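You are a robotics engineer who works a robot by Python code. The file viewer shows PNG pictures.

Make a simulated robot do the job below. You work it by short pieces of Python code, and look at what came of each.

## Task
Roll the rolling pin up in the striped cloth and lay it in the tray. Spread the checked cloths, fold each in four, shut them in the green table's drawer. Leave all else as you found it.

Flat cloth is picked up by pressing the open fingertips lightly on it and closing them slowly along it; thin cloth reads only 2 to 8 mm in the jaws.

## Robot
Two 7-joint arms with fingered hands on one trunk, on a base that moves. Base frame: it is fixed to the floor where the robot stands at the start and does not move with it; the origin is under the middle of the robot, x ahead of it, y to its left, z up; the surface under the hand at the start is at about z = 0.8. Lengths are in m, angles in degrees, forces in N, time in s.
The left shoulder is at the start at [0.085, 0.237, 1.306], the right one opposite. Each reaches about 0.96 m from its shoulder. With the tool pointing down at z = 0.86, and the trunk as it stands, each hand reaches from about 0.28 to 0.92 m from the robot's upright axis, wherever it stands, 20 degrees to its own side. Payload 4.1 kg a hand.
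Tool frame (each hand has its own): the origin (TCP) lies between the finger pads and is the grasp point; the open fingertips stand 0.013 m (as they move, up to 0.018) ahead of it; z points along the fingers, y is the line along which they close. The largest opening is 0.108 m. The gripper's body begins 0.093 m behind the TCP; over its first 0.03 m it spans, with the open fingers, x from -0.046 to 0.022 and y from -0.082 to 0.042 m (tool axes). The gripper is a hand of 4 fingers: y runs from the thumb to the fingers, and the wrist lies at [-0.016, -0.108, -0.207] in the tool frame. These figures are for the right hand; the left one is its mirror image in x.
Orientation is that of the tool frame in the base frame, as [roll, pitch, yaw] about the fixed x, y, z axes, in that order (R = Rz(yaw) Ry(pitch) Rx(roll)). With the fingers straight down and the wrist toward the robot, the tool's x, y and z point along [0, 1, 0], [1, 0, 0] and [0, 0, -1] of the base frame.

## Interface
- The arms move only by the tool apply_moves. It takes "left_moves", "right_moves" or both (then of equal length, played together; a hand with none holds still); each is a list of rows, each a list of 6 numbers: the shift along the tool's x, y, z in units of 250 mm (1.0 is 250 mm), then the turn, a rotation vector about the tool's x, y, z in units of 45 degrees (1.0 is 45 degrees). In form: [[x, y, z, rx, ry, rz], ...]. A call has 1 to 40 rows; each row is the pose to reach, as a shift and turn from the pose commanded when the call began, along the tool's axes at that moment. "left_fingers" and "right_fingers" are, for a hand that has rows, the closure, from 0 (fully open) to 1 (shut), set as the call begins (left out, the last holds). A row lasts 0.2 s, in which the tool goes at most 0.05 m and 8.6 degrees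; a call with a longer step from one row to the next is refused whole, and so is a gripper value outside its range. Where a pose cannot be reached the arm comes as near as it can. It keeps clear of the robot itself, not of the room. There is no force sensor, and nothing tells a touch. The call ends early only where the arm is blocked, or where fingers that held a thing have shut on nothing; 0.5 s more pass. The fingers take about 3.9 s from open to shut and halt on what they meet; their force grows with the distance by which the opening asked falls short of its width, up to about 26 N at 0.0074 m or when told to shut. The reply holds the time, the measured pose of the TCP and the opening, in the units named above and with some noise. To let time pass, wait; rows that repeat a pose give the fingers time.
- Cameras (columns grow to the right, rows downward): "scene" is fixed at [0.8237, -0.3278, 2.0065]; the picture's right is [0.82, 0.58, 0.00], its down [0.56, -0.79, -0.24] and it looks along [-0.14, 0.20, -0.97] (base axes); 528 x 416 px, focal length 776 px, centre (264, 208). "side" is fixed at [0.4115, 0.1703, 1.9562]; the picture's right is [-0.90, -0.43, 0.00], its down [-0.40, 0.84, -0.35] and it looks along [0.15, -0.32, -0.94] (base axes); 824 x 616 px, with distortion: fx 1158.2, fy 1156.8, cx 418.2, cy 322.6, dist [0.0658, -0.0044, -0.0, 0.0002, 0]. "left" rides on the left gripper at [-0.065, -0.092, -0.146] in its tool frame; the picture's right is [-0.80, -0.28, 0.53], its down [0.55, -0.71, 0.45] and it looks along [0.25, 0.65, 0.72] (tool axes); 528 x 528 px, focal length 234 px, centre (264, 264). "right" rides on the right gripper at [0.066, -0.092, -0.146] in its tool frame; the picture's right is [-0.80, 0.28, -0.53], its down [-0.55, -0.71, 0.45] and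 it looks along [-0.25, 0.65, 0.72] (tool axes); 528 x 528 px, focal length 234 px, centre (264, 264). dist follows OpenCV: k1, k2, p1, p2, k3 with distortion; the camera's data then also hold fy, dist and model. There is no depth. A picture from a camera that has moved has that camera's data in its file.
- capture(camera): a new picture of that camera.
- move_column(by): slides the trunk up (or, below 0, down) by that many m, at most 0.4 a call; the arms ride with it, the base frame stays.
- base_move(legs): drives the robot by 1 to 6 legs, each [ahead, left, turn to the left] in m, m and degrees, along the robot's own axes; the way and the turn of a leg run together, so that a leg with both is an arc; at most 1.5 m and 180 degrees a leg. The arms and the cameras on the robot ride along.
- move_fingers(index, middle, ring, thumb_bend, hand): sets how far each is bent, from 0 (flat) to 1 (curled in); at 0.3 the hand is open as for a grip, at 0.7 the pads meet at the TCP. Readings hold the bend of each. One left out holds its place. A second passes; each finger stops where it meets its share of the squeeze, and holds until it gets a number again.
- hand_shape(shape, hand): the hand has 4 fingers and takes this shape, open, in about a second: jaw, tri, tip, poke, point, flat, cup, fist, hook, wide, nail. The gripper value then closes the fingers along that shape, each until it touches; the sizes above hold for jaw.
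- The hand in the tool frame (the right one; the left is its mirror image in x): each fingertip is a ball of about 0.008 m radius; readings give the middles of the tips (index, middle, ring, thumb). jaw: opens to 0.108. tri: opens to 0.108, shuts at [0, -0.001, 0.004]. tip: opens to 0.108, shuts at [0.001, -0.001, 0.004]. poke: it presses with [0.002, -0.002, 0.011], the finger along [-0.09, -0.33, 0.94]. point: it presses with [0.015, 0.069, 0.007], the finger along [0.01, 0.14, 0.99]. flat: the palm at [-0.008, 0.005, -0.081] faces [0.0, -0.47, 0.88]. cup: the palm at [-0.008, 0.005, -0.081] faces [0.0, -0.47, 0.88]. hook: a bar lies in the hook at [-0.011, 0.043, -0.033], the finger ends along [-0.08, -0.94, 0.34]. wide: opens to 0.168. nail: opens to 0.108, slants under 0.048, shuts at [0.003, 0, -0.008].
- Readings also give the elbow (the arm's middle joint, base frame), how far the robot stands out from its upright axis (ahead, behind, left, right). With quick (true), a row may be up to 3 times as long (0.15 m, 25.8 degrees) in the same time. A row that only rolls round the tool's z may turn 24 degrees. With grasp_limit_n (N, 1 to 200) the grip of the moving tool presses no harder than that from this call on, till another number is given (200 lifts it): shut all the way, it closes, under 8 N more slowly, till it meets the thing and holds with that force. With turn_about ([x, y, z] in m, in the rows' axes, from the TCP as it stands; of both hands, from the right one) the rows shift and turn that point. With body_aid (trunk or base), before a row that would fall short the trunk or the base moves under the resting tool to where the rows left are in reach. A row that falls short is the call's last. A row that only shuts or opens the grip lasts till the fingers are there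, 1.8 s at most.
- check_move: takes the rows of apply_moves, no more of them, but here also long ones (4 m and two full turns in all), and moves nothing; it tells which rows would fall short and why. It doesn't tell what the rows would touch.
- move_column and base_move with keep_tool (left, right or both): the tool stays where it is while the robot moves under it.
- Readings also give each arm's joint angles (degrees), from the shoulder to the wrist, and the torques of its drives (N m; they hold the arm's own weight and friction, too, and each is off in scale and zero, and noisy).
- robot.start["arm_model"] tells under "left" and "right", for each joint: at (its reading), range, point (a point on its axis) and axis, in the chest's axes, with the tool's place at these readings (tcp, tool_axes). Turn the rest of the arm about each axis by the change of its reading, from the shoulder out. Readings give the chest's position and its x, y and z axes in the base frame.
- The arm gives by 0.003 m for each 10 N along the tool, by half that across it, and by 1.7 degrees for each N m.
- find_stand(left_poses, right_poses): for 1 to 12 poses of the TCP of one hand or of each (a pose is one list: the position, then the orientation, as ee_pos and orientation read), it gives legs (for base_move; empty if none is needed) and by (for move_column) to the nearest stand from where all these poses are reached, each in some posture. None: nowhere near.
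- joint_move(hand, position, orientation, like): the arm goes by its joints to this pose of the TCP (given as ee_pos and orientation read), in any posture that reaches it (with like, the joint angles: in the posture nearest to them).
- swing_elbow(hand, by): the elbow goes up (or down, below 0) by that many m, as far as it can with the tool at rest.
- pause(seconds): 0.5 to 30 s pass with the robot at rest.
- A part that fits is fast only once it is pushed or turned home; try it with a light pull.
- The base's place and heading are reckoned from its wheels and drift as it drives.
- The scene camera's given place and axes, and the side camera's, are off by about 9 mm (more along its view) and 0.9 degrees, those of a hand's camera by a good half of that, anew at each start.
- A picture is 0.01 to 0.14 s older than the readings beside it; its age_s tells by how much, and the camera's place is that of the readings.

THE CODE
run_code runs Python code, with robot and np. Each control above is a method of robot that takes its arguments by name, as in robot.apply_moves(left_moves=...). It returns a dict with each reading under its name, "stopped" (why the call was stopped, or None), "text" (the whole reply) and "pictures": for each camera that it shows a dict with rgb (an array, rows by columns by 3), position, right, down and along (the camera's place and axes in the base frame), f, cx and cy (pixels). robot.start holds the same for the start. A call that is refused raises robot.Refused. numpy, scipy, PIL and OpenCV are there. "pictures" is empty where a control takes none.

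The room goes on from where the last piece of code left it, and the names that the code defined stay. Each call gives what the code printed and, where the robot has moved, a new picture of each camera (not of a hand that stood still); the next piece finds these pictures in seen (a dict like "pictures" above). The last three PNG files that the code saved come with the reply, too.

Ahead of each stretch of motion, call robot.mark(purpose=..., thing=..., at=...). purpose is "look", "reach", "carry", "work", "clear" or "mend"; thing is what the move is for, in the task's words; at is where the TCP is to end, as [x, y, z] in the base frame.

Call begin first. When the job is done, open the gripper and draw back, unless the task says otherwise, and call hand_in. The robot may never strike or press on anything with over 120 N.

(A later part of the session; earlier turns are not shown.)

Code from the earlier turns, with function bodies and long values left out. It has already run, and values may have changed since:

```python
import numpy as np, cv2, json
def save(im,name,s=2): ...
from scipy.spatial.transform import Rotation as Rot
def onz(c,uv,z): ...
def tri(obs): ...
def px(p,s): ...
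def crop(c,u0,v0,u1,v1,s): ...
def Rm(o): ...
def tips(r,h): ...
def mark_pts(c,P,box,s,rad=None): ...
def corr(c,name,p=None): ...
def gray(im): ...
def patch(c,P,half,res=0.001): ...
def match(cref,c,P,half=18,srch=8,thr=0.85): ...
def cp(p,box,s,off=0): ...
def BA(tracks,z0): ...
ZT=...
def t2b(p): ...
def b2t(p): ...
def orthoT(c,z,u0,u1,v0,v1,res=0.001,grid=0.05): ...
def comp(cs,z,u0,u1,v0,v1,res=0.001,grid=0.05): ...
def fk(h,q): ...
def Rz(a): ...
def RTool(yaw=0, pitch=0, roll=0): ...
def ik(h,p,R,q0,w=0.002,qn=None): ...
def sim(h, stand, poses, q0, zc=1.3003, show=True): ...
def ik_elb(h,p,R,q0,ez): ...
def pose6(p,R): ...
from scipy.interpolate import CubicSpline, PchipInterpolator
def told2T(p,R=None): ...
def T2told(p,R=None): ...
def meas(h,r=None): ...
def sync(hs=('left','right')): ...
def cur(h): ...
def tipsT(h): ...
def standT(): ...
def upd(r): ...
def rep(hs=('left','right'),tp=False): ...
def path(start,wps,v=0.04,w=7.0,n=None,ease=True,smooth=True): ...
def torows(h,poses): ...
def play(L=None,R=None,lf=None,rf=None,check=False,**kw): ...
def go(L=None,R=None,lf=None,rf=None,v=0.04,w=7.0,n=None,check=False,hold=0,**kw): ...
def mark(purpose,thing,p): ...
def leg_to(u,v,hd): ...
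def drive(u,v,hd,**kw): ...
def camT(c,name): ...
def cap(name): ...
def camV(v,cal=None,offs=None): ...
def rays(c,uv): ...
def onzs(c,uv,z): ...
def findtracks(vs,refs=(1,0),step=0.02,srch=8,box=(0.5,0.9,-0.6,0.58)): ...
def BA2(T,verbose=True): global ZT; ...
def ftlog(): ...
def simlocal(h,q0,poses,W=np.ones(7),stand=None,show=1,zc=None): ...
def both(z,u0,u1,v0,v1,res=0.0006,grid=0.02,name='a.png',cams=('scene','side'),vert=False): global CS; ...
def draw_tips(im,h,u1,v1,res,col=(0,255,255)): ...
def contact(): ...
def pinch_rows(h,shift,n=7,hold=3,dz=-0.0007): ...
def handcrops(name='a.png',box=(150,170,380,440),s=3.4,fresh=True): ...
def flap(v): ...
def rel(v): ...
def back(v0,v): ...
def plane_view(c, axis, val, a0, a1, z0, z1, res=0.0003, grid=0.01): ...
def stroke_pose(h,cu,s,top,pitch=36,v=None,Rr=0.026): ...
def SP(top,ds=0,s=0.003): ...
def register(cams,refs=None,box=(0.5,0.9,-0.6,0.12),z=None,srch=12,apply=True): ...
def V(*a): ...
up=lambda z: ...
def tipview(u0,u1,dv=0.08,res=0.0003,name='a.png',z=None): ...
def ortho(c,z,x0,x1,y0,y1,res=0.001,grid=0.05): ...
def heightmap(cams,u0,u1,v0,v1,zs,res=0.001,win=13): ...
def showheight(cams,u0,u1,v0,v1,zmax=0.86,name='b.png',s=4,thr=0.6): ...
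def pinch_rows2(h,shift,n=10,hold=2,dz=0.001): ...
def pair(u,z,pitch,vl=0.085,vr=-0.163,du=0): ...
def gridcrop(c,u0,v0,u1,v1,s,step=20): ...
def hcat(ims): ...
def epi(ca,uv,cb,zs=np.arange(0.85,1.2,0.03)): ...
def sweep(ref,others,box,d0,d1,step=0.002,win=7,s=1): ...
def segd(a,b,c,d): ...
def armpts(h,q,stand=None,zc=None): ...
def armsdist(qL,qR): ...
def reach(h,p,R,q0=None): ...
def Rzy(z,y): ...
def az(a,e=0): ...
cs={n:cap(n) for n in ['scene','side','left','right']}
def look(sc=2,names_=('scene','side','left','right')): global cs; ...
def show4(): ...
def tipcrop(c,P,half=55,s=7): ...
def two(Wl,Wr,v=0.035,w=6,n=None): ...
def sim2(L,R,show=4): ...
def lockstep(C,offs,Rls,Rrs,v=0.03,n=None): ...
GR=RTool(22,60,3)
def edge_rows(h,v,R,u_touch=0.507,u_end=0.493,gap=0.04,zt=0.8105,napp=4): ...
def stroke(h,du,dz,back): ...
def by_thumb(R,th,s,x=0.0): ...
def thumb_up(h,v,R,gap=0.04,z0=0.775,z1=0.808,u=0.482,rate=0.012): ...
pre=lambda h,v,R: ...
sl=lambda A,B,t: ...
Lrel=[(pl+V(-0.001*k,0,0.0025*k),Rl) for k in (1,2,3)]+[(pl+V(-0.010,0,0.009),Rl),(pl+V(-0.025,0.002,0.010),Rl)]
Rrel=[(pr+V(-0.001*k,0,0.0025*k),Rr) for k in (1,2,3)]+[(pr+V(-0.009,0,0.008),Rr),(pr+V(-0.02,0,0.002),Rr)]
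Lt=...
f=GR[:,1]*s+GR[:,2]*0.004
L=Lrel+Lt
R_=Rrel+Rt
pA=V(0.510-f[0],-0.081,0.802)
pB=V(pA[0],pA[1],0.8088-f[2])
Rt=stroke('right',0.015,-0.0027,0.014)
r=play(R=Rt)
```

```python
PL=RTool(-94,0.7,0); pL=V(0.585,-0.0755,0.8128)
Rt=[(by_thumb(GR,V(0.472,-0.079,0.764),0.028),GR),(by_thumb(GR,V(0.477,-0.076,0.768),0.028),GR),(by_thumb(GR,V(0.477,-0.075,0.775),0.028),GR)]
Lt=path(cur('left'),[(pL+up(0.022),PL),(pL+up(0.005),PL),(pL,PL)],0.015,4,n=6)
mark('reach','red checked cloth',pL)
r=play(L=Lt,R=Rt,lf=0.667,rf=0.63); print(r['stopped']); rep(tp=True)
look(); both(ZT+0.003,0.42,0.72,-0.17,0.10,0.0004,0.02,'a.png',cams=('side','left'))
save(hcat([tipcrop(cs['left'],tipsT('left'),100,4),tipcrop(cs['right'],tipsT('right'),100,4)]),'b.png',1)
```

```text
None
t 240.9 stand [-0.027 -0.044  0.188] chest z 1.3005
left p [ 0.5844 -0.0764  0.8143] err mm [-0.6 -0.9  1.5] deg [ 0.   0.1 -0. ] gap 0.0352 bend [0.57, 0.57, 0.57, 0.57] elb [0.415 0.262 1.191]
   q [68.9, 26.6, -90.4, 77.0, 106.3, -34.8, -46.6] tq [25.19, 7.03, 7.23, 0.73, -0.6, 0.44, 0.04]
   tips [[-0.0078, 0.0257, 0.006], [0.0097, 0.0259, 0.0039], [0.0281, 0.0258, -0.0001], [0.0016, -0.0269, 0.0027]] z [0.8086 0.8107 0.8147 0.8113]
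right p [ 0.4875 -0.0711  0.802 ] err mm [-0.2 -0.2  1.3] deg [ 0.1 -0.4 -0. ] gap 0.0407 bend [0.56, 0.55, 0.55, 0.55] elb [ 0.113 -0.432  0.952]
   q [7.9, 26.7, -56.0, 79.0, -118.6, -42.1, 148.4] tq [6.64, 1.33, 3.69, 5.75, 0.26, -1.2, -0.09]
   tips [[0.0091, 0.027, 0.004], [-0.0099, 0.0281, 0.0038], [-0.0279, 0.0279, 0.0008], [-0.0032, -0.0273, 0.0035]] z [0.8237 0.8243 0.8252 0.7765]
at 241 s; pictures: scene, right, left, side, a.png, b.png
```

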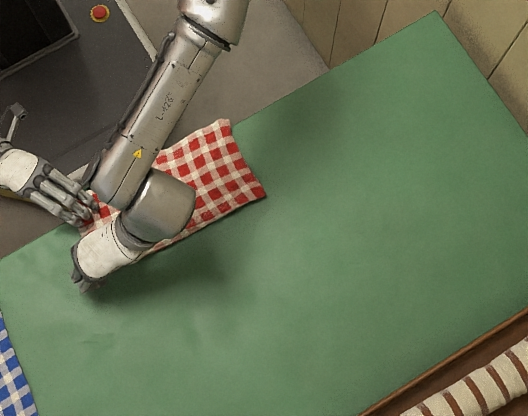

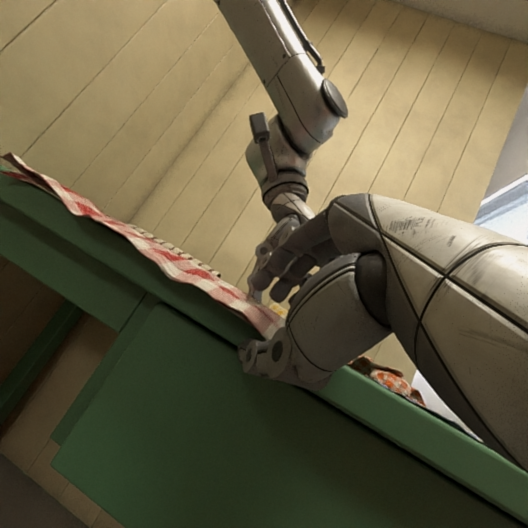

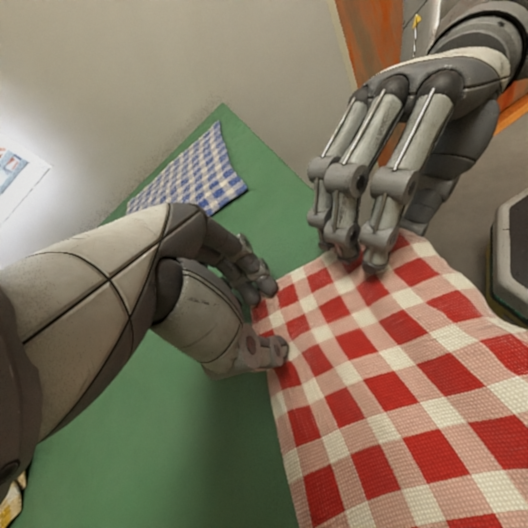

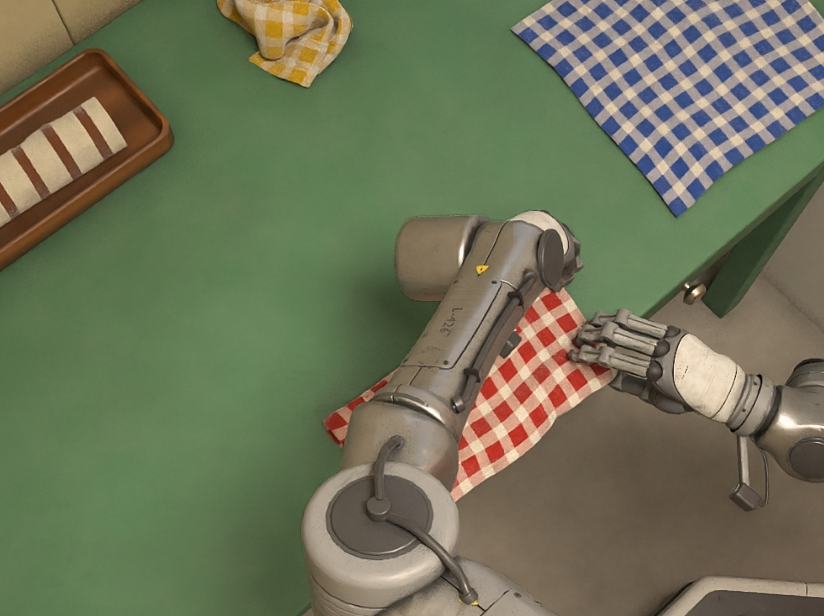

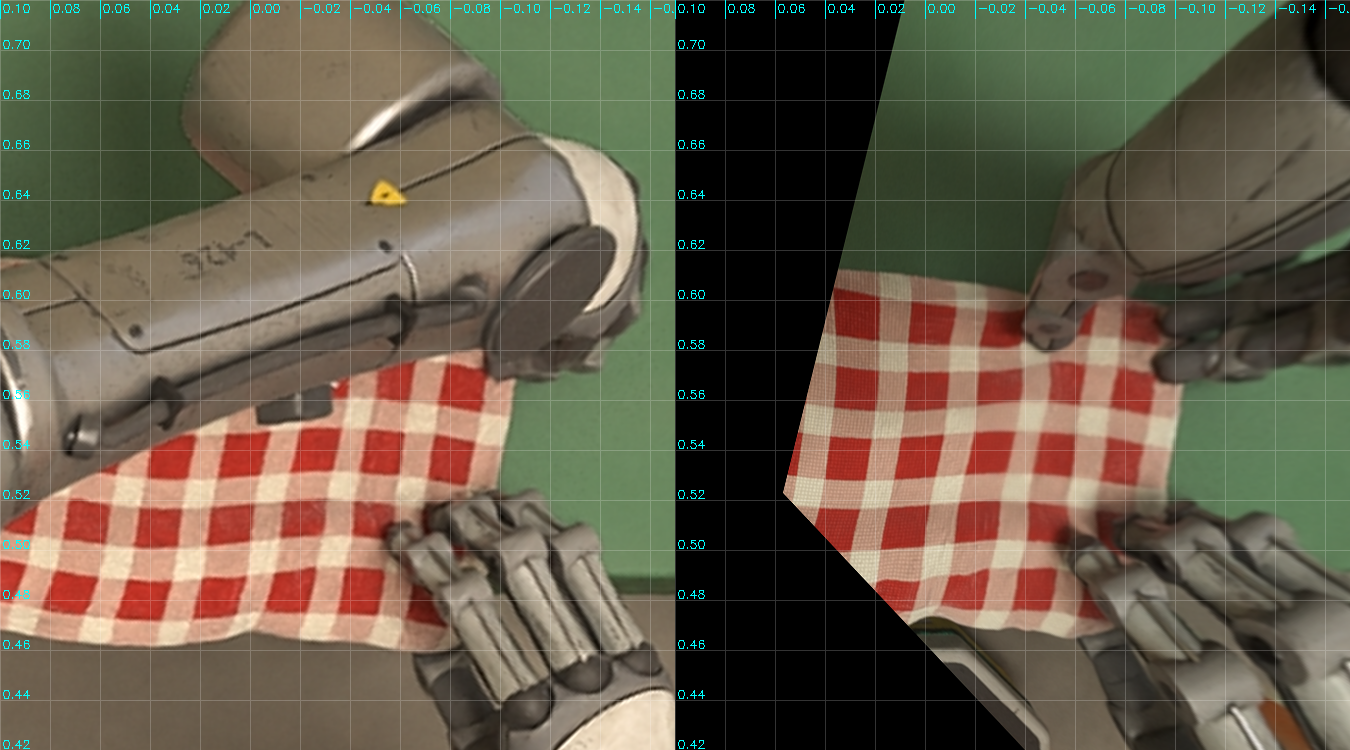

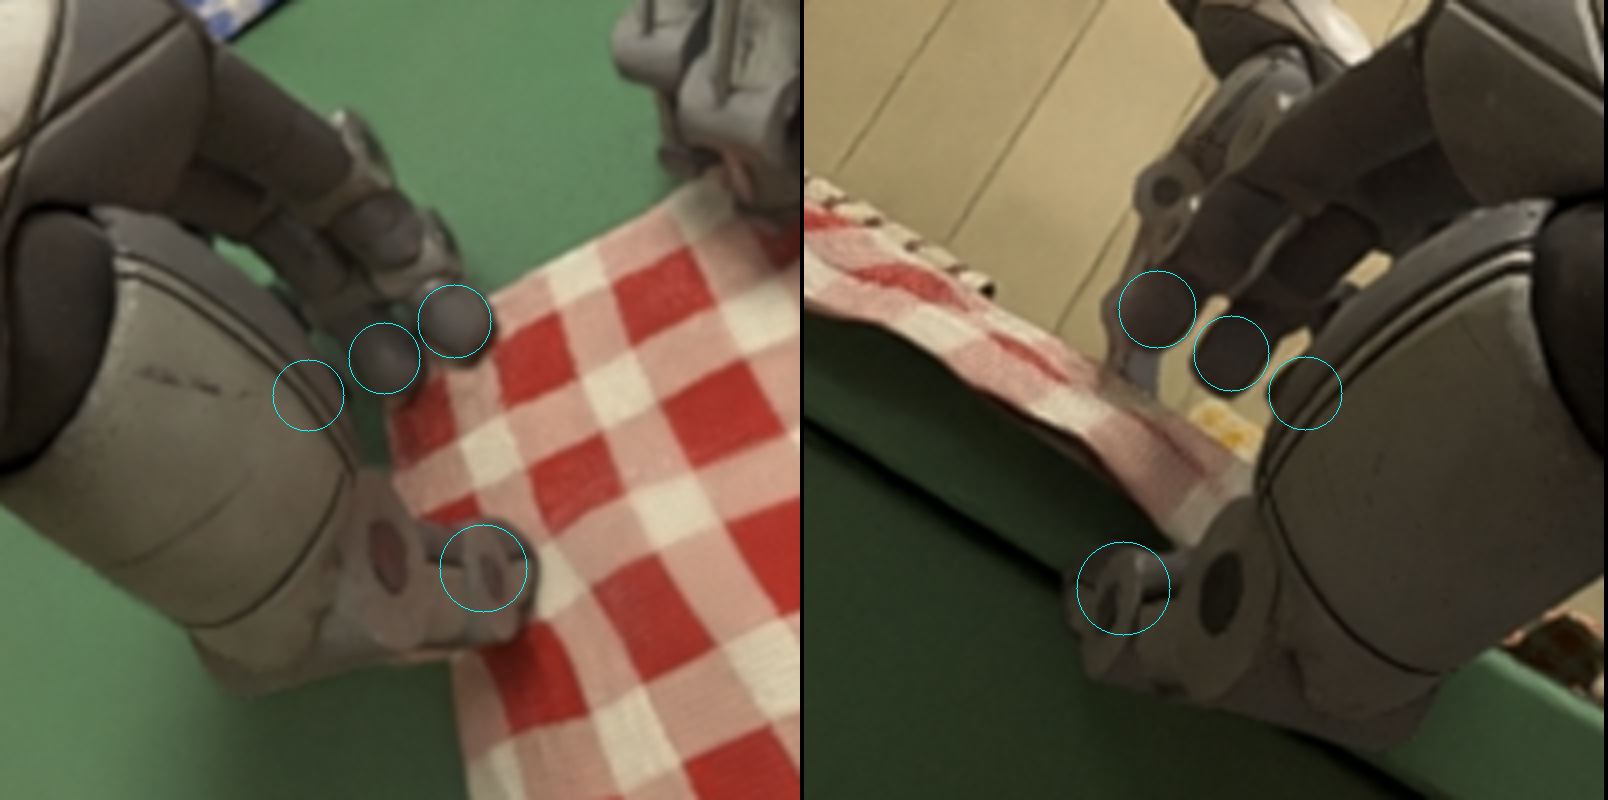

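```python
R_=thumb_up('right',-0.075,GR,u=0.477,z1=0.81)
L=pinch_rows2('left',-0.016,n=7,hold=len(R_)-7,dz=0.0)
r=play(L=L,R=R_,lf=1.0,rf=1.0,grasp_limit_n=7); print(r['stopped']); rep(tp=True)
look(); both(ZT+0.003,0.42,0.72,-0.17,0.10,0.0004,0.02,'a.png',cams=('side','left'))
save(hcat([tipcrop(cs['left'],tipsT('left'),100,4),tipcrop(cs['right'],tipsT('right'),100,4)]),'b.png',1)
```

```text
None
t 244.1 stand [-0.027 -0.044  0.188] chest z 1.3005
left p [ 0.5854 -0.0612  0.8157] err mm [-0.7 -1.7  2.9] deg [-0.1  0.1  0.1] gap 0.0 bend [0.68, 0.7, 0.72, 0.7] elb [0.413 0.274 1.191]
   q [68.3, 28.5, -89.7, 78.0, 106.6, -35.4, -47.7] tq [22.79, 6.75, 5.47, -0.42, -0.72, 0.1, -0.04]
   tips [[-0.0087, 0.0034, 0.0047], [0.0104, 0.0066, 0.0057], [0.0277, -0.0004, 0.0005], [0.0003, -0.0109, 0.0054]] z [0.8111 0.8101 0.8151 0.8101]
right p [ 0.4745 -0.0757  0.8178] err mm [ 0.1 -0.7  1.1] deg [ 0.1 -0.4 -0.1] gap 0.0 bend [0.7, 0.7, 0.72, 0.7] elb [ 0.1   -0.442  0.954]
   q [5.9, 28.4, -55.4, 83.8, -117.1, -40.9, 145.4] tq [5.33, 2.11, 3.72, 5.86, 0.2, -1.03, -0.06]
   tips [[0.0087, 0.0042, 0.0049], [-0.009, 0.0044, 0.0064], [-0.0282, -0.0009, 0.0003], [0.0013, -0.0104, 0.004]] z [0.8192 0.8182 0.8162 0.8068]
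at 244 s; pictures: scene, right, left, side, a.png, b.png
```

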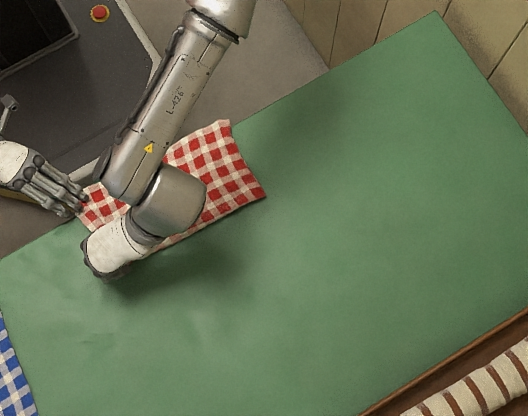

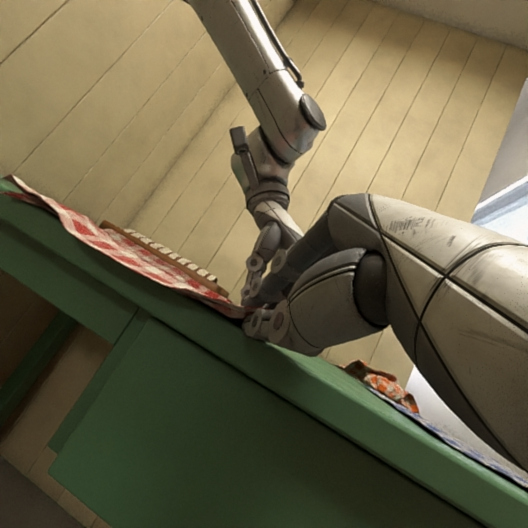

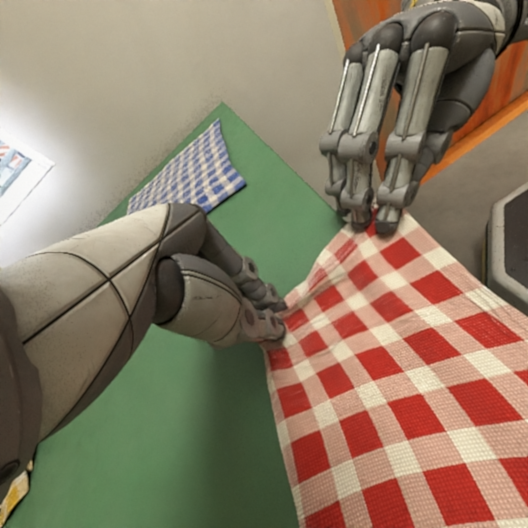

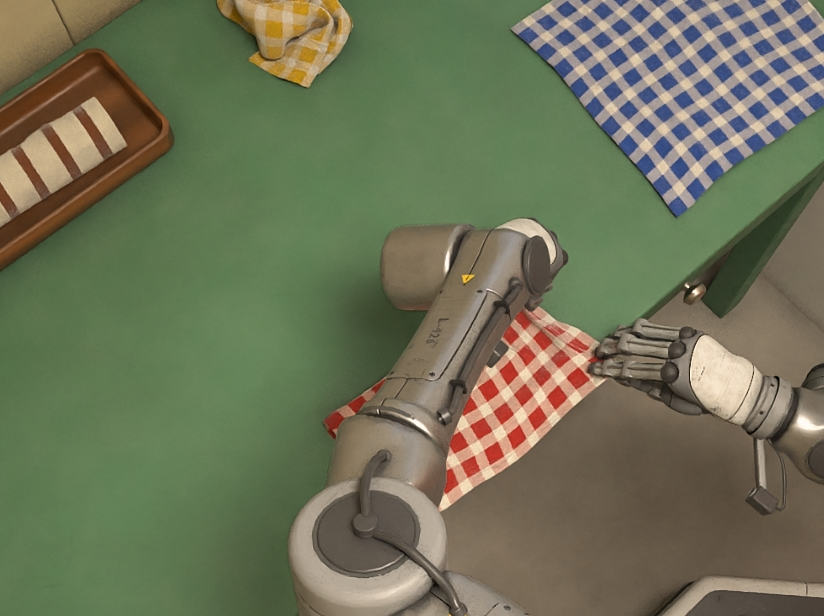

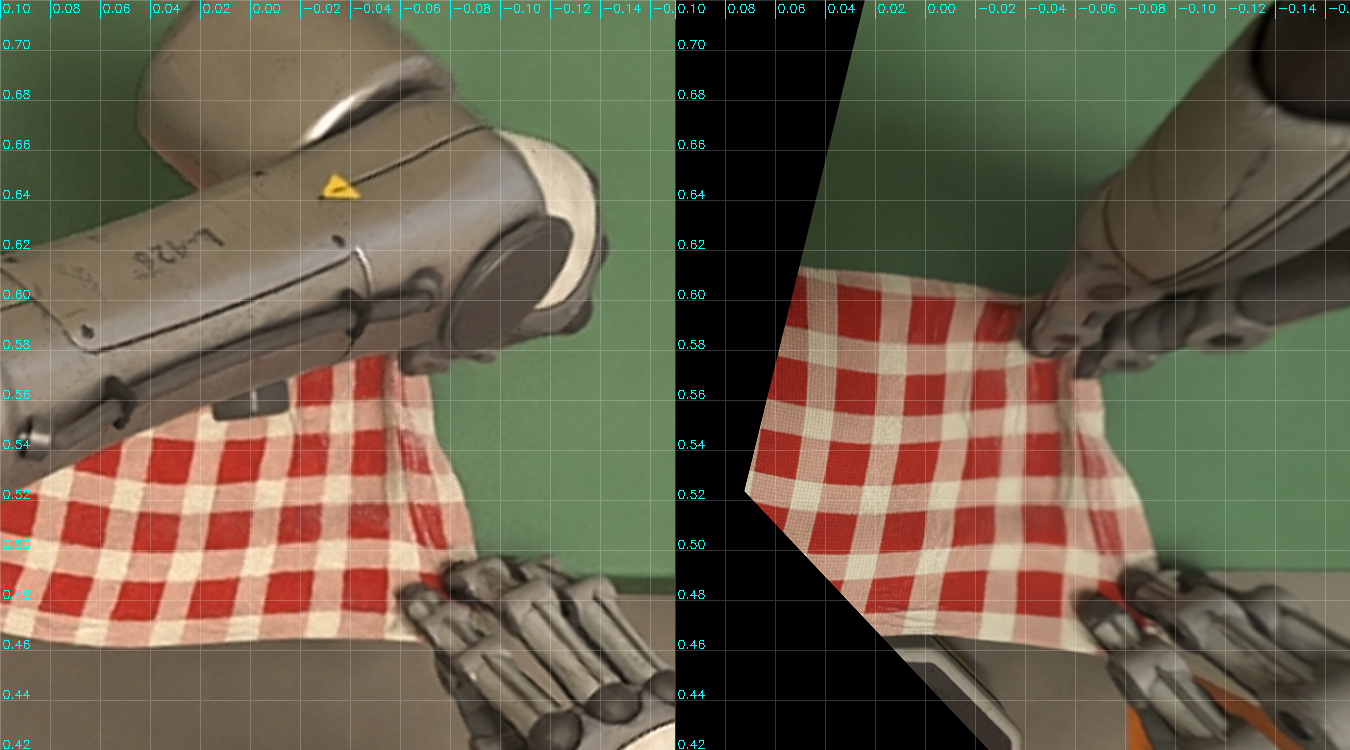

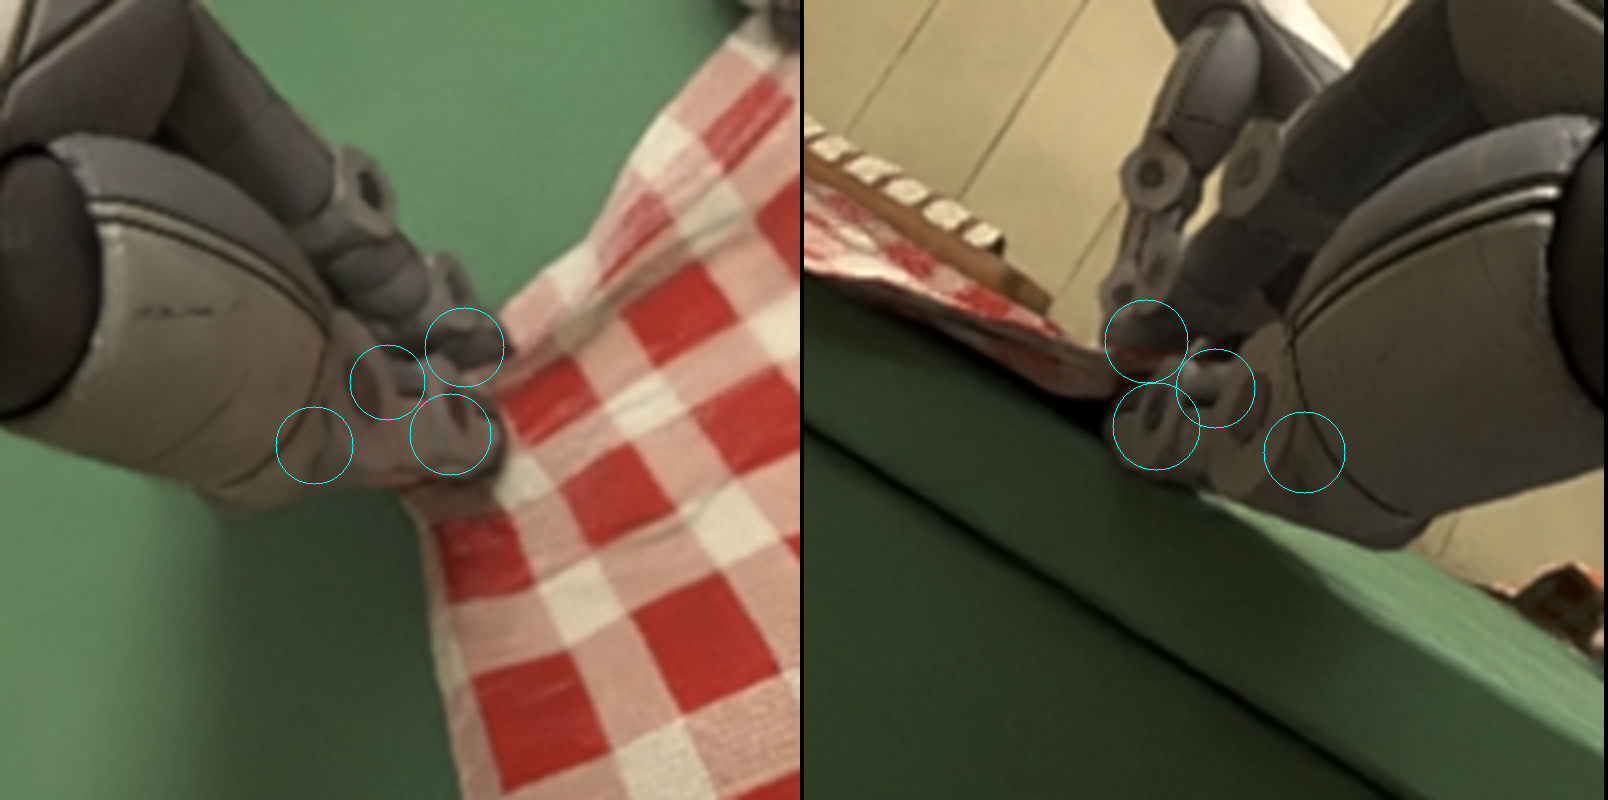

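```python
both(ZT+0.004,0.44,0.66,0.08,0.24,0.0003,0.02,'a.png')
def fold2_paths(NL,FLc,NR,FRc,mR,mL,thmax=100,pend=30,n=16,short=0.011,zR=0.831,zL=0.833,hk=0.72):
    """NL.. strip corners (u,v); mR,mL material points held by right / left hand"""
    NL,FLc,NR,FRc=[np.array(x,float) for x in (NL,FLc,NR,FRc)]
    m0=(NL+NR)/2; m1=(FLc+FRc)/2; a=(m1-m0)/np.linalg.norm(m1-m0); d=np.array([-a[1],a[0]])
    wt=np.ones(n); wt[0]=0.5; wt[-1]=0.35; wt[-2]=0.75; t=np.cumsum(wt)/wt.sum()
    xs=[0,0.10,0.5,0.86,1.0]; prof=PchipInterpolator(xs,[0,0.36,1,0.30,0]); hor=PchipInterpolator([0,0.12,0.5,0.88,1],[0,0.075,0.5,0.925,1])
    out={}
    for h,m,ze in (('right',mR,zR),('left',mL,zL)):
        p,R=cur(h); r=-(np.array(m)-m0)@d; e=np.append(np.array(m)+d*(2*r-short),ze); rows=[]
        for ti in t:
            x=float(hor(ti)); q=p+(e-p)*x; q[2]+=max(0,0.803+hk*r+0.01-(p[2]+ze)/2)*float(prof(x))
            if h=='right': Rr=Rot.from_rotvec(np.append(a,0)*np.radians(-thmax*min(1,ti/0.85))).as_matrix()@R
            else: Rr=Rot.from_rotvec(np.append(a,0)*np.radians(-pend*ti**1.5)).as_matrix()@R
            rows.append((q,Rr))
        out[h]=rows; print(h,'r',round(r,3),'end',np.round(e,3))
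    print('sep',[round(np.linalg.norm(x[0]-y[0]),3) for x,y in zip(out['left'],out['right'])])
    return out['left'],out['right']
L,R_=fold2_paths((0.474,0.197),(0.627,0.186),(0.452,-0.092),(0.60,-0.111),(0.4745,-0.0757),(0.585,-0.057))
sim2(L,R_,3); r=play(L=L,R=R_,check=True)
```

```text
right r 0.126 end [0.498 0.165 0.831]
left r 0.097 end [0.603 0.125 0.833]
sep [np.float64(0.113), np.float64(0.112), np.float64(0.112), np.float64(0.111), np.float64(0.111), np.float64(0.111), np.float64(0.111), np.float64(0.111), np.float64(0.111), np.float64(0.11), np.float64(0.11), np.float64(0.11), np.float64(0.111), np.float64(0.112), np.float64(0.112), np.float64(0.112)]
0 [ 0.586 -0.056  0.818] err 0.000 [ 68  29 -90  78 107 -35 -48] elb [0.414 0.279 1.193]
3 [ 0.589 -0.025  0.851] err 0.000 [ 68  36 -85  83 111 -38 -52] elb [0.406 0.32  1.206]
6 [0.594 0.021 0.88 ] err 0.000 [ 64  42 -78  85 118 -42 -62] elb [0.385 0.367 1.207]
9 [0.598 0.066 0.871] err 0.000 [ 57  45 -69  78 127 -50 -76] elb [0.36  0.39  1.179]
12 [0.602 0.107 0.843] err 0.000 [ 50  42 -60  65 134 -61 -92] elb [0.343 0.387 1.141]
15 [0.603 0.125 0.833] err 0.000 [  48   39  -55   53  138  -70 -100] elb [0.341 0.372 1.122]
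0 [ 0.475 -0.071  0.823] err 0.000 [   4   28  -54   87 -115  -36  138] elb [ 0.092 -0.44   0.953]
3 [ 0.479 -0.03   0.865] err 0.000 [-18  -7 -35 106 -22 -12 -16] elb [-0.047 -0.215  0.932]
6 [0.485 0.03  0.901] err 0.000 [-16 -19 -41 103 -41 -33 -27] elb [-0.021 -0.14   0.949]
9 [0.491 0.088 0.886] err 0.014 [ -7 -23 -46  85 -63 -47 -22] elb [ 0.029 -0.113  0.956]
12 [0.496 0.142 0.846] err 0.048 [ 13 -23 -52  56 -64 -66 -15] elb [ 0.125 -0.107  0.968]
15 [0.498 0.165 0.831] err 0.043 [ 22 -23 -61  48 -54 -70  -6] elb [ 0.166 -0.1    0.984]
min arm dist 0.138
right hand would fall short: row 15, 16 (row 15: the arm would meet the robot's body; short by 0.009 m and 0.0 degrees; the last pose is in reach with the trunk moved by -0.05 m; with body_aid the robot looks for a place from which the rows are in reach)
left fingertips at the last pose, as now bent (base frame): [[0.592, -0.127, 0.831], [0.608, -0.138, 0.831], [0.628, -0.139, 0.833], [0.606, -0.119, 0.824]]
right fingertips at the last pose, as now bent (base frame): [[0.523, -0.049, 0.821], [0.533, -0.052, 0.835], [0.537, -0.052, 0.856], [0.516, -0.056, 0.833]]
at 244 s; pictures: scene, side, a.png
```

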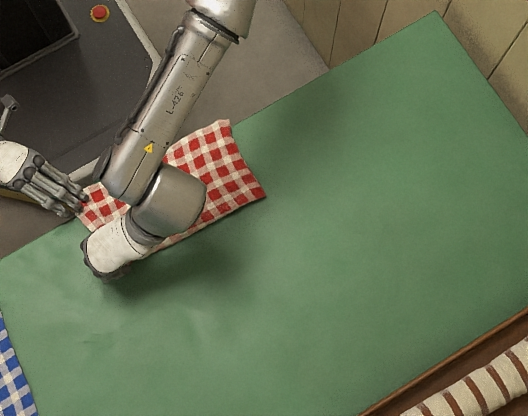

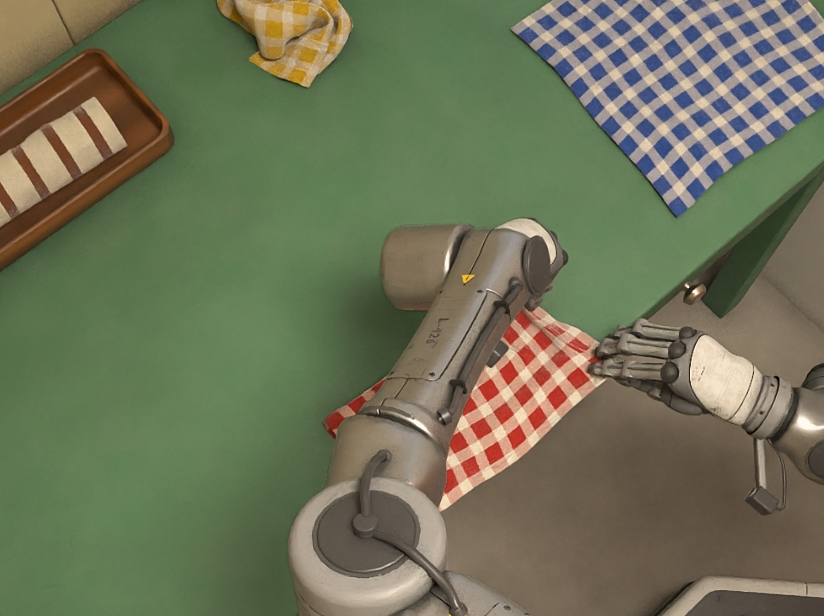

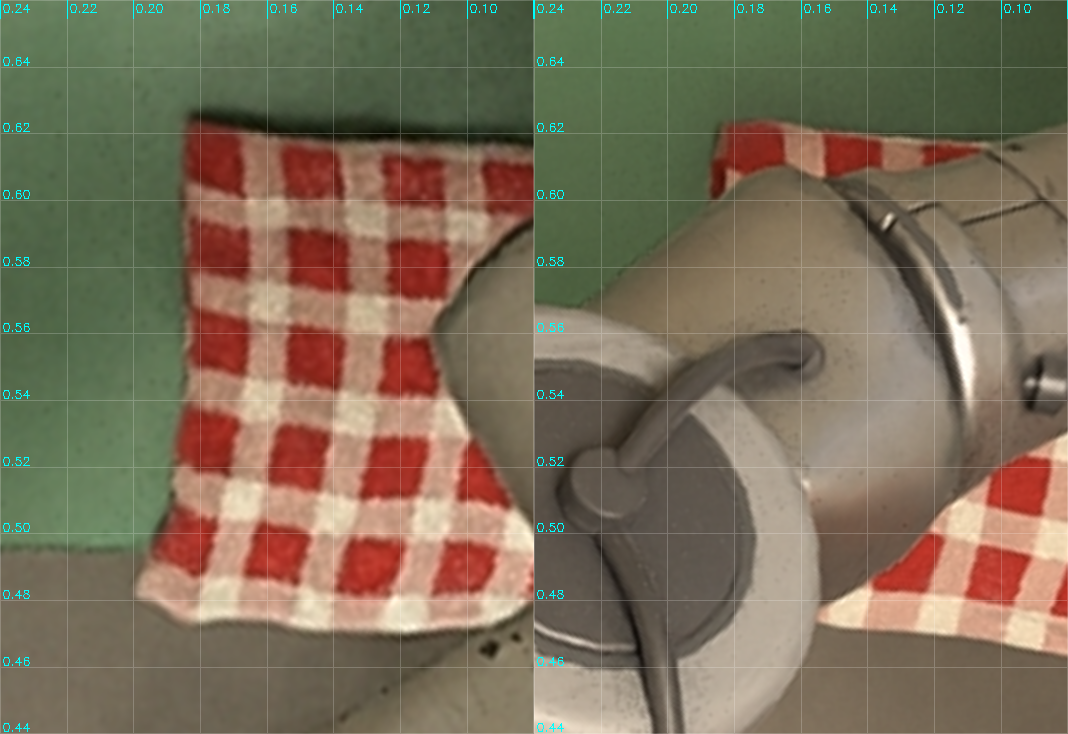

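```python
L,R_=fold2_paths((0.475,0.194),(0.624,0.185),(0.452,-0.092),(0.60,-0.111),(0.4745,-0.0757),(0.585,-0.057),n=17)
RE=Rzy((0.90,0.15,-0.40),(-0.2,0.95,-0.15)); R0_=cur('right')[1]
wt=np.ones(17); wt[0]=0.5; wt[-1]=0.35; wt[-2]=0.75; tt=np.cumsum(wt)/wt.sum()
print(np.degrees(Rot.from_matrix(RE@R0_.T).magnitude()))
R_=[(p,sl(R0_,RE,min(1,t/0.95))) for (p,_),t in zip(R_,tt)]
sim2(L,R_,2); r=play(L=L,R=R_,check=True)
```

```text
right r 0.125 end [0.497 0.162 0.831]
left r 0.096 end [0.602 0.123 0.833]
sep [np.float64(0.113), np.float64(0.112), np.float64(0.112), np.float64(0.112), np.float64(0.111), np.float64(0.111), np.float64(0.111), np.float64(0.111), np.float64(0.111), np.float64(0.11), np.float64(0.11), np.float64(0.11), np.float64(0.111), np.float64(0.111), np.float64(0.112), np.float64(0.112), np.float64(0.112)]
94.47043010190187
0 [ 0.586 -0.056  0.817] err 0.000 [ 68  29 -90  78 107 -35 -48] elb [0.414 0.279 1.192]
2 [ 0.588 -0.04   0.838] err 0.000 [ 68  33 -88  82 109 -36 -50] elb [0.411 0.302 1.202]
4 [ 0.59  -0.015  0.859] err 0.000 [ 67  37 -84  84 112 -38 -54] elb [0.402 0.332 1.208]
6 [0.593 0.014 0.877] err 0.000 [ 65  42 -79  85 117 -41 -60] elb [0.388 0.361 1.208]
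8 [0.595 0.041 0.882] err 0.000 [ 61  44 -74  83 122 -45 -68] elb [0.373 0.382 1.197]
10 [0.597 0.07  0.867] err 0.000 [ 56  44 -68  77 128 -51 -78] elb [0.357 0.392 1.174]
12 [0.6   0.097 0.849] err 0.000 [ 52  43 -62  69 132 -58 -88] elb [0.345 0.391 1.149]
14 [0.601 0.116 0.837] err 0.000 [ 49  41 -57  60 136 -65 -96] elb [0.34  0.382 1.131]
16 [0.602 0.123 0.833] err 0.000 [  48   39  -55   54  138  -70 -100] elb [0.34  0.374 1.122]
0 [ 0.475 -0.071  0.822] err 0.000 [   6   29  -55   85 -117  -39  142] elb [ 0.102 -0.445  0.956]
2 [ 0.477 -0.049  0.848] err 0.000 [   7   29  -53   91 -116  -29  128] elb [ 0.107 -0.446  0.958]
4 [ 0.48  -0.017  0.875] err 0.000 [   6   25  -49   95 -113  -17  110] elb [ 0.103 -0.424  0.947]
6 [0.483 0.02  0.897] err 0.000 [   0   14  -38   98 -113    2   88] elb [ 0.069 -0.357  0.924]
8 [0.487 0.056 0.902] err 0.000 [  -3    3  -30   98 -125   19   79] elb [ 0.052 -0.288  0.916]
10 [0.49  0.093 0.88 ] err 0.000 [   0   -1  -31   94 -136   23   76] elb [ 0.069 -0.262  0.917]
12 [0.494 0.128 0.854] err 0.000 [   3   -4  -32   89 -145   26   72] elb [ 0.088 -0.239  0.921]
14 [0.496 0.153 0.837] err 0.000 [   5   -7  -33   86 -155   31   69] elb [ 0.103 -0.217  0.926]
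16 [0.497 0.162 0.831] err 0.000 [   6   -8  -33   84 -157   31   69] elb [ 0.107 -0.21   0.928]
min arm dist 0.151
every row is in reach
left fingertips at the last pose, as now bent (base frame): [[0.591, -0.128, 0.831], [0.606, -0.138, 0.831], [0.626, -0.139, 0.833], [0.604, -0.12, 0.824]]
right fingertips at the last pose, as now bent (base frame): [[0.522, -0.047, 0.821], [0.53, -0.045, 0.837], [0.532, -0.048, 0.857], [0.522, -0.06, 0.831]]
at 244 s; pictures: scene, side
```

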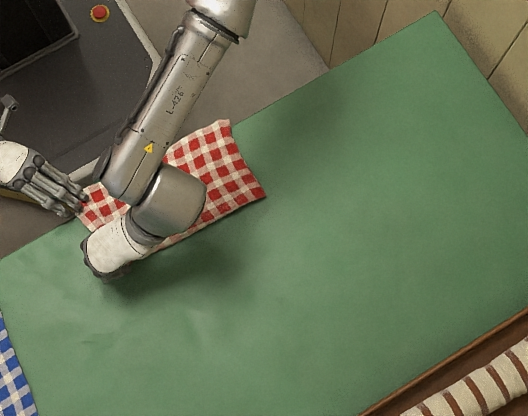

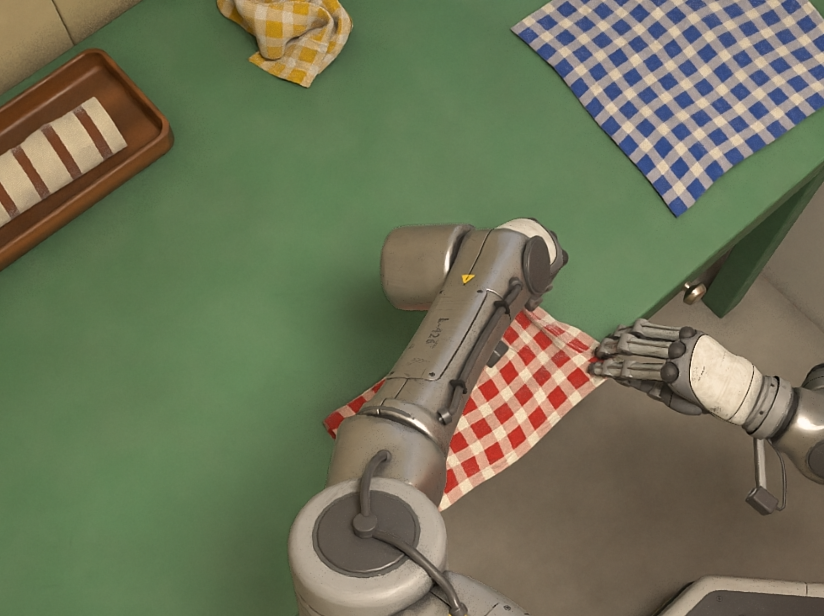

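```python
L[0]=(L[0][0]+V(0,-0.002,0.004),L[0][1])
mark('work','red checked cloth',R_[-1][0])
r=play(L=L,R=R_,lf=1.0,rf=1.0,grasp_limit_n=10); print(r['stopped']); rep(tp=True)
look(); both(ZT+0.008,0.42,0.68,-0.04,0.28,0.0004,0.02,'a.png')
save(hcat([tipcrop(cs['left'],tipsT('left'),130,3),tipcrop(cs['right'],tipsT('right'),130,3)]),'b.png',1)
```

```text
None
t 248.7 stand [-0.027 -0.044  0.188] chest z 1.3006
left p [0.6011 0.1237 0.8333] err mm [-0.9  0.3  0.3] deg [ 0.3 -0.   0.3] gap 0.0 bend [0.67, 0.69, 0.72, 0.7] elb [0.338 0.375 1.124]
   q [48.3, 39.5, -55.5, 54.9, 138.4, -69.1, -99.4] tq [24.73, 9.97, 6.6, 2.78, 0.65, 0.05, 0.09]
   tips [[-0.0095, 0.0064, 0.0052], [0.0086, 0.0067, 0.0064], [0.0277, -0.0004, 0.0005], [-0.0013, -0.0099, 0.0043]] z [0.8322 0.8311 0.8323 0.8246]
right p [0.4965 0.1623 0.832 ] err mm [-0.5 -0.1  1. ] deg [ 0.  -0.3  0.2] gap 0.0 bend [0.69, 0.71, 0.72, 0.7] elb [ 0.146 -0.247  0.932]
   q [12.9, -2.0, -40.6, 85.4, -163.6, 29.9, 87.4] tq [7.58, -7.07, 1.48, 6.99, 1.38, -1.33, -0.08]
   tips [[0.0096, 0.0037, 0.0046], [-0.0103, 0.003, 0.0048], [-0.0282, -0.0009, 0.0003], [0.002, -0.0087, 0.0046]] z [0.8209 0.839  0.8576 0.8296]
at 249 s; pictures: scene, right, left, side, a.png, b.png
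```

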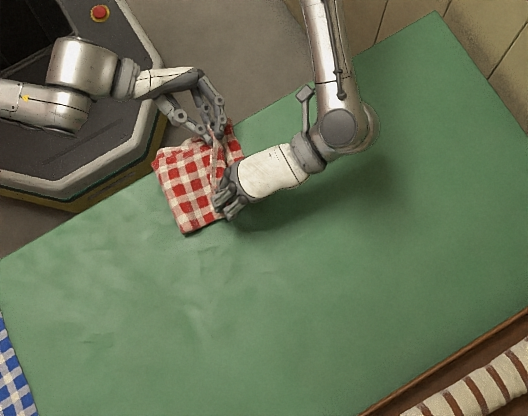

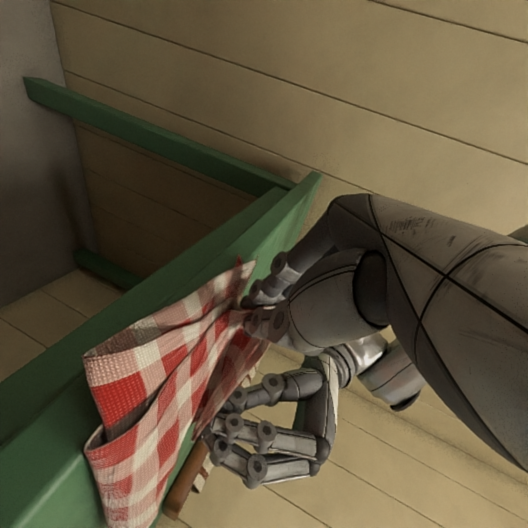

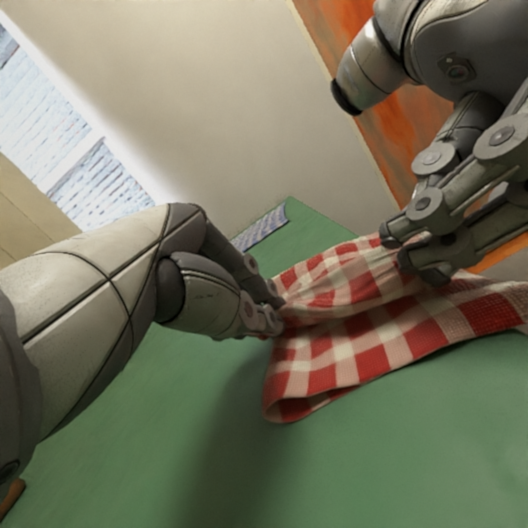

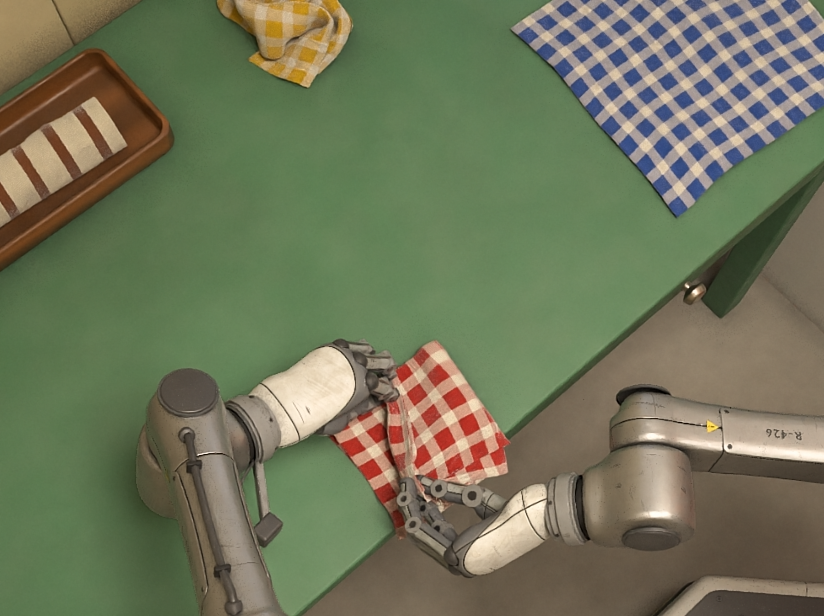

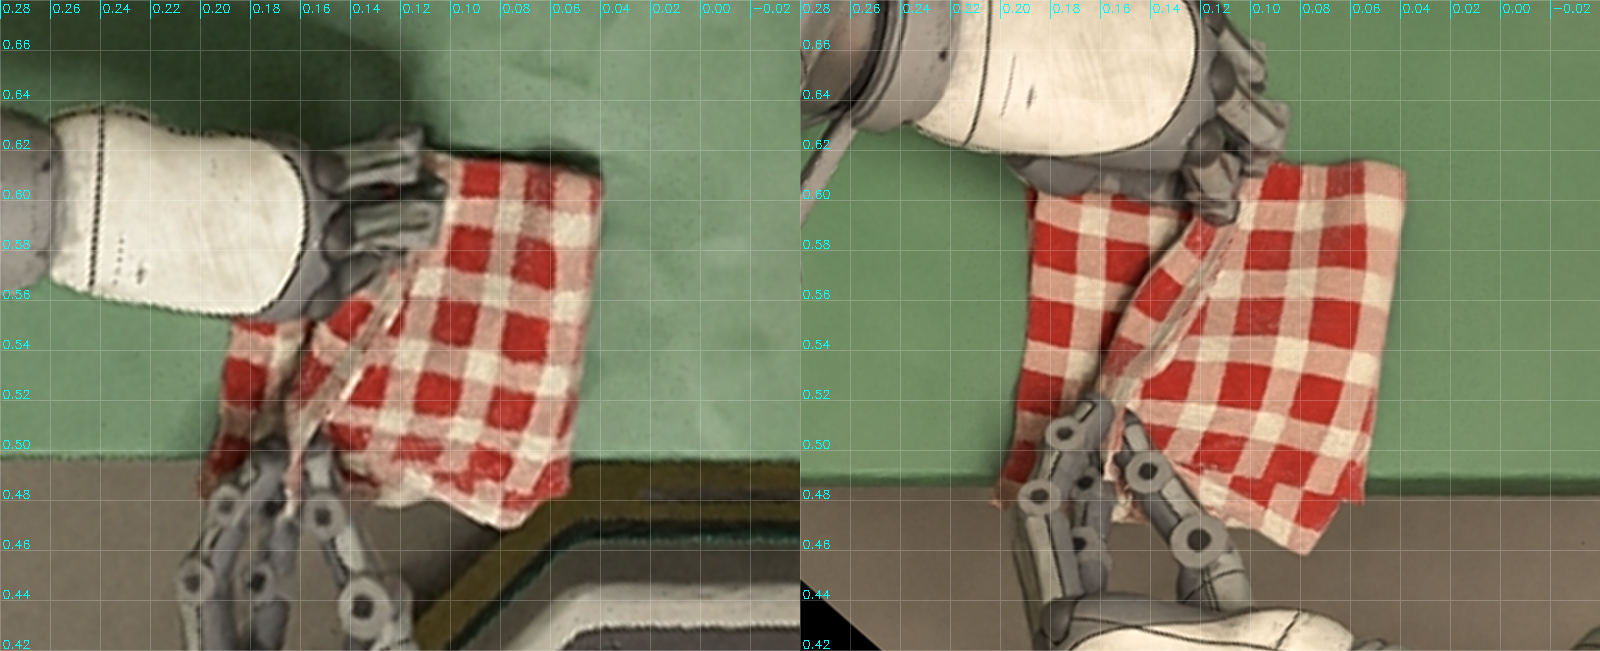

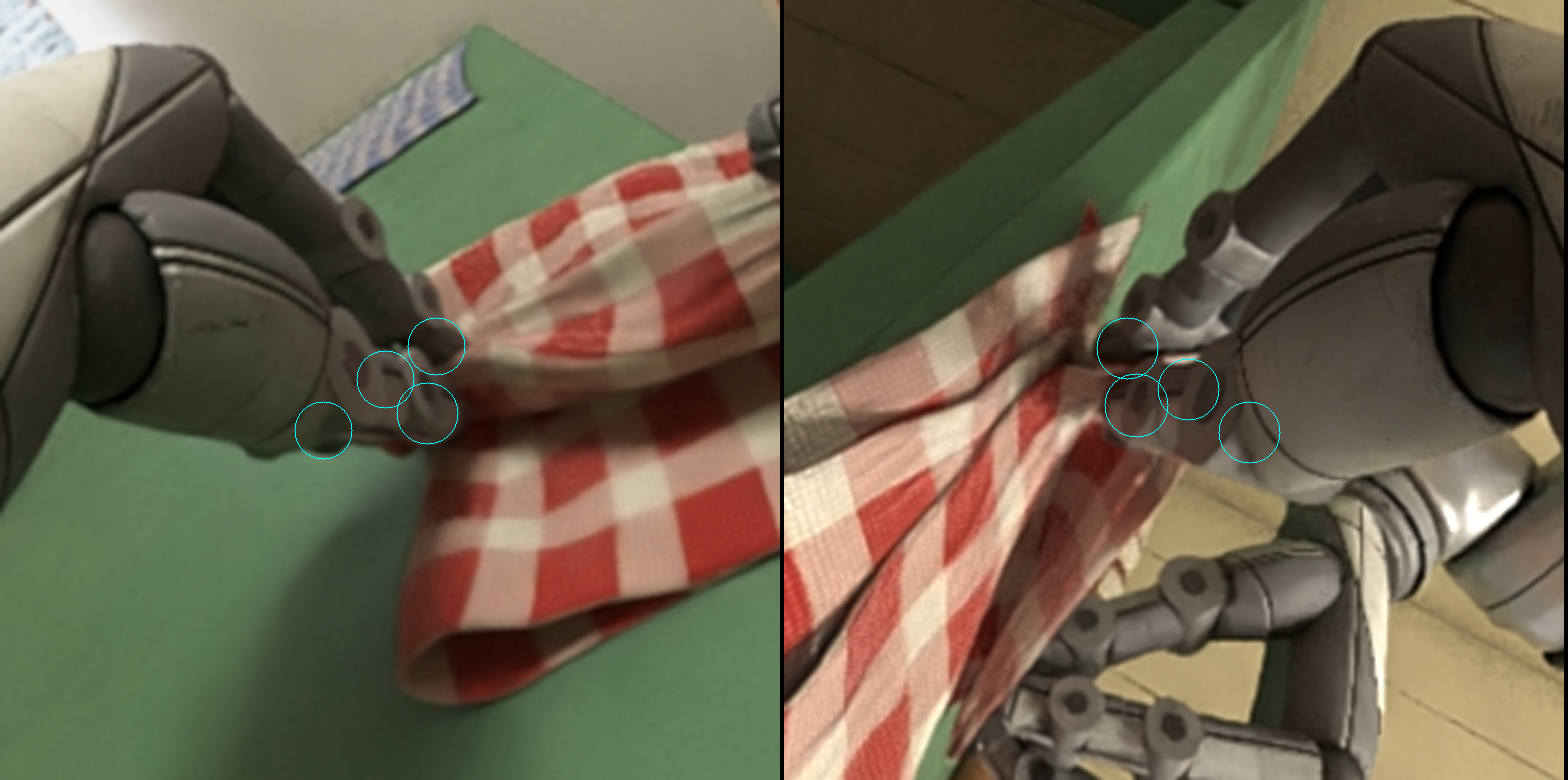

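```python
pl,Rl=cur('left')
R15=Rot.from_rotvec(V(1,0,0)*np.radians(15)).as_matrix()@Rl
L=path(cur('left'),[(pl+V(0,0.006,0.006),R15)],0.01,3,n=6)
L+=[L[-1]]*3
mark('clear','red checked cloth',L[-1][0])
r=play(L=L,lf=0.48,grasp_limit_n=12); print(r['stopped']); rep(('left',),tp=True)
look(); both(ZT+0.008,0.42,0.68,-0.04,0.28,0.0004,0.02,'a.png')
save(hcat([tipcrop(cs['left'],tipsT('left'),130,3),crop(cs['right'],120,260,380,520,3)]),'b.png',1)
```

```text
None
t 251.0 stand [-0.027 -0.044  0.188] chest z 1.3006
left p [0.6012 0.13   0.839 ] err mm [-0.9  0.6  0. ] deg [-0.1 -0.1  0.3] gap 0.0561 bend [0.5, 0.49, 0.49, 0.48] elb [0.344 0.398 1.162]
   q [53.2, 45.1, -65.5, 69.7, 128.4, -57.5, -84.3] tq [24.71, 9.0, 8.1, 1.71, 0.28, 0.19, 0.05]
   tips [[-0.0084, 0.0346, 0.0037], [0.01, 0.0361, 0.004], [0.0281, 0.0361, 0.0002], [0.0024, -0.0368, 0.0032]] z [0.8451 0.8447 0.8478 0.8258]
at 251 s; pictures: scene, left, side, a.png, b.png
```

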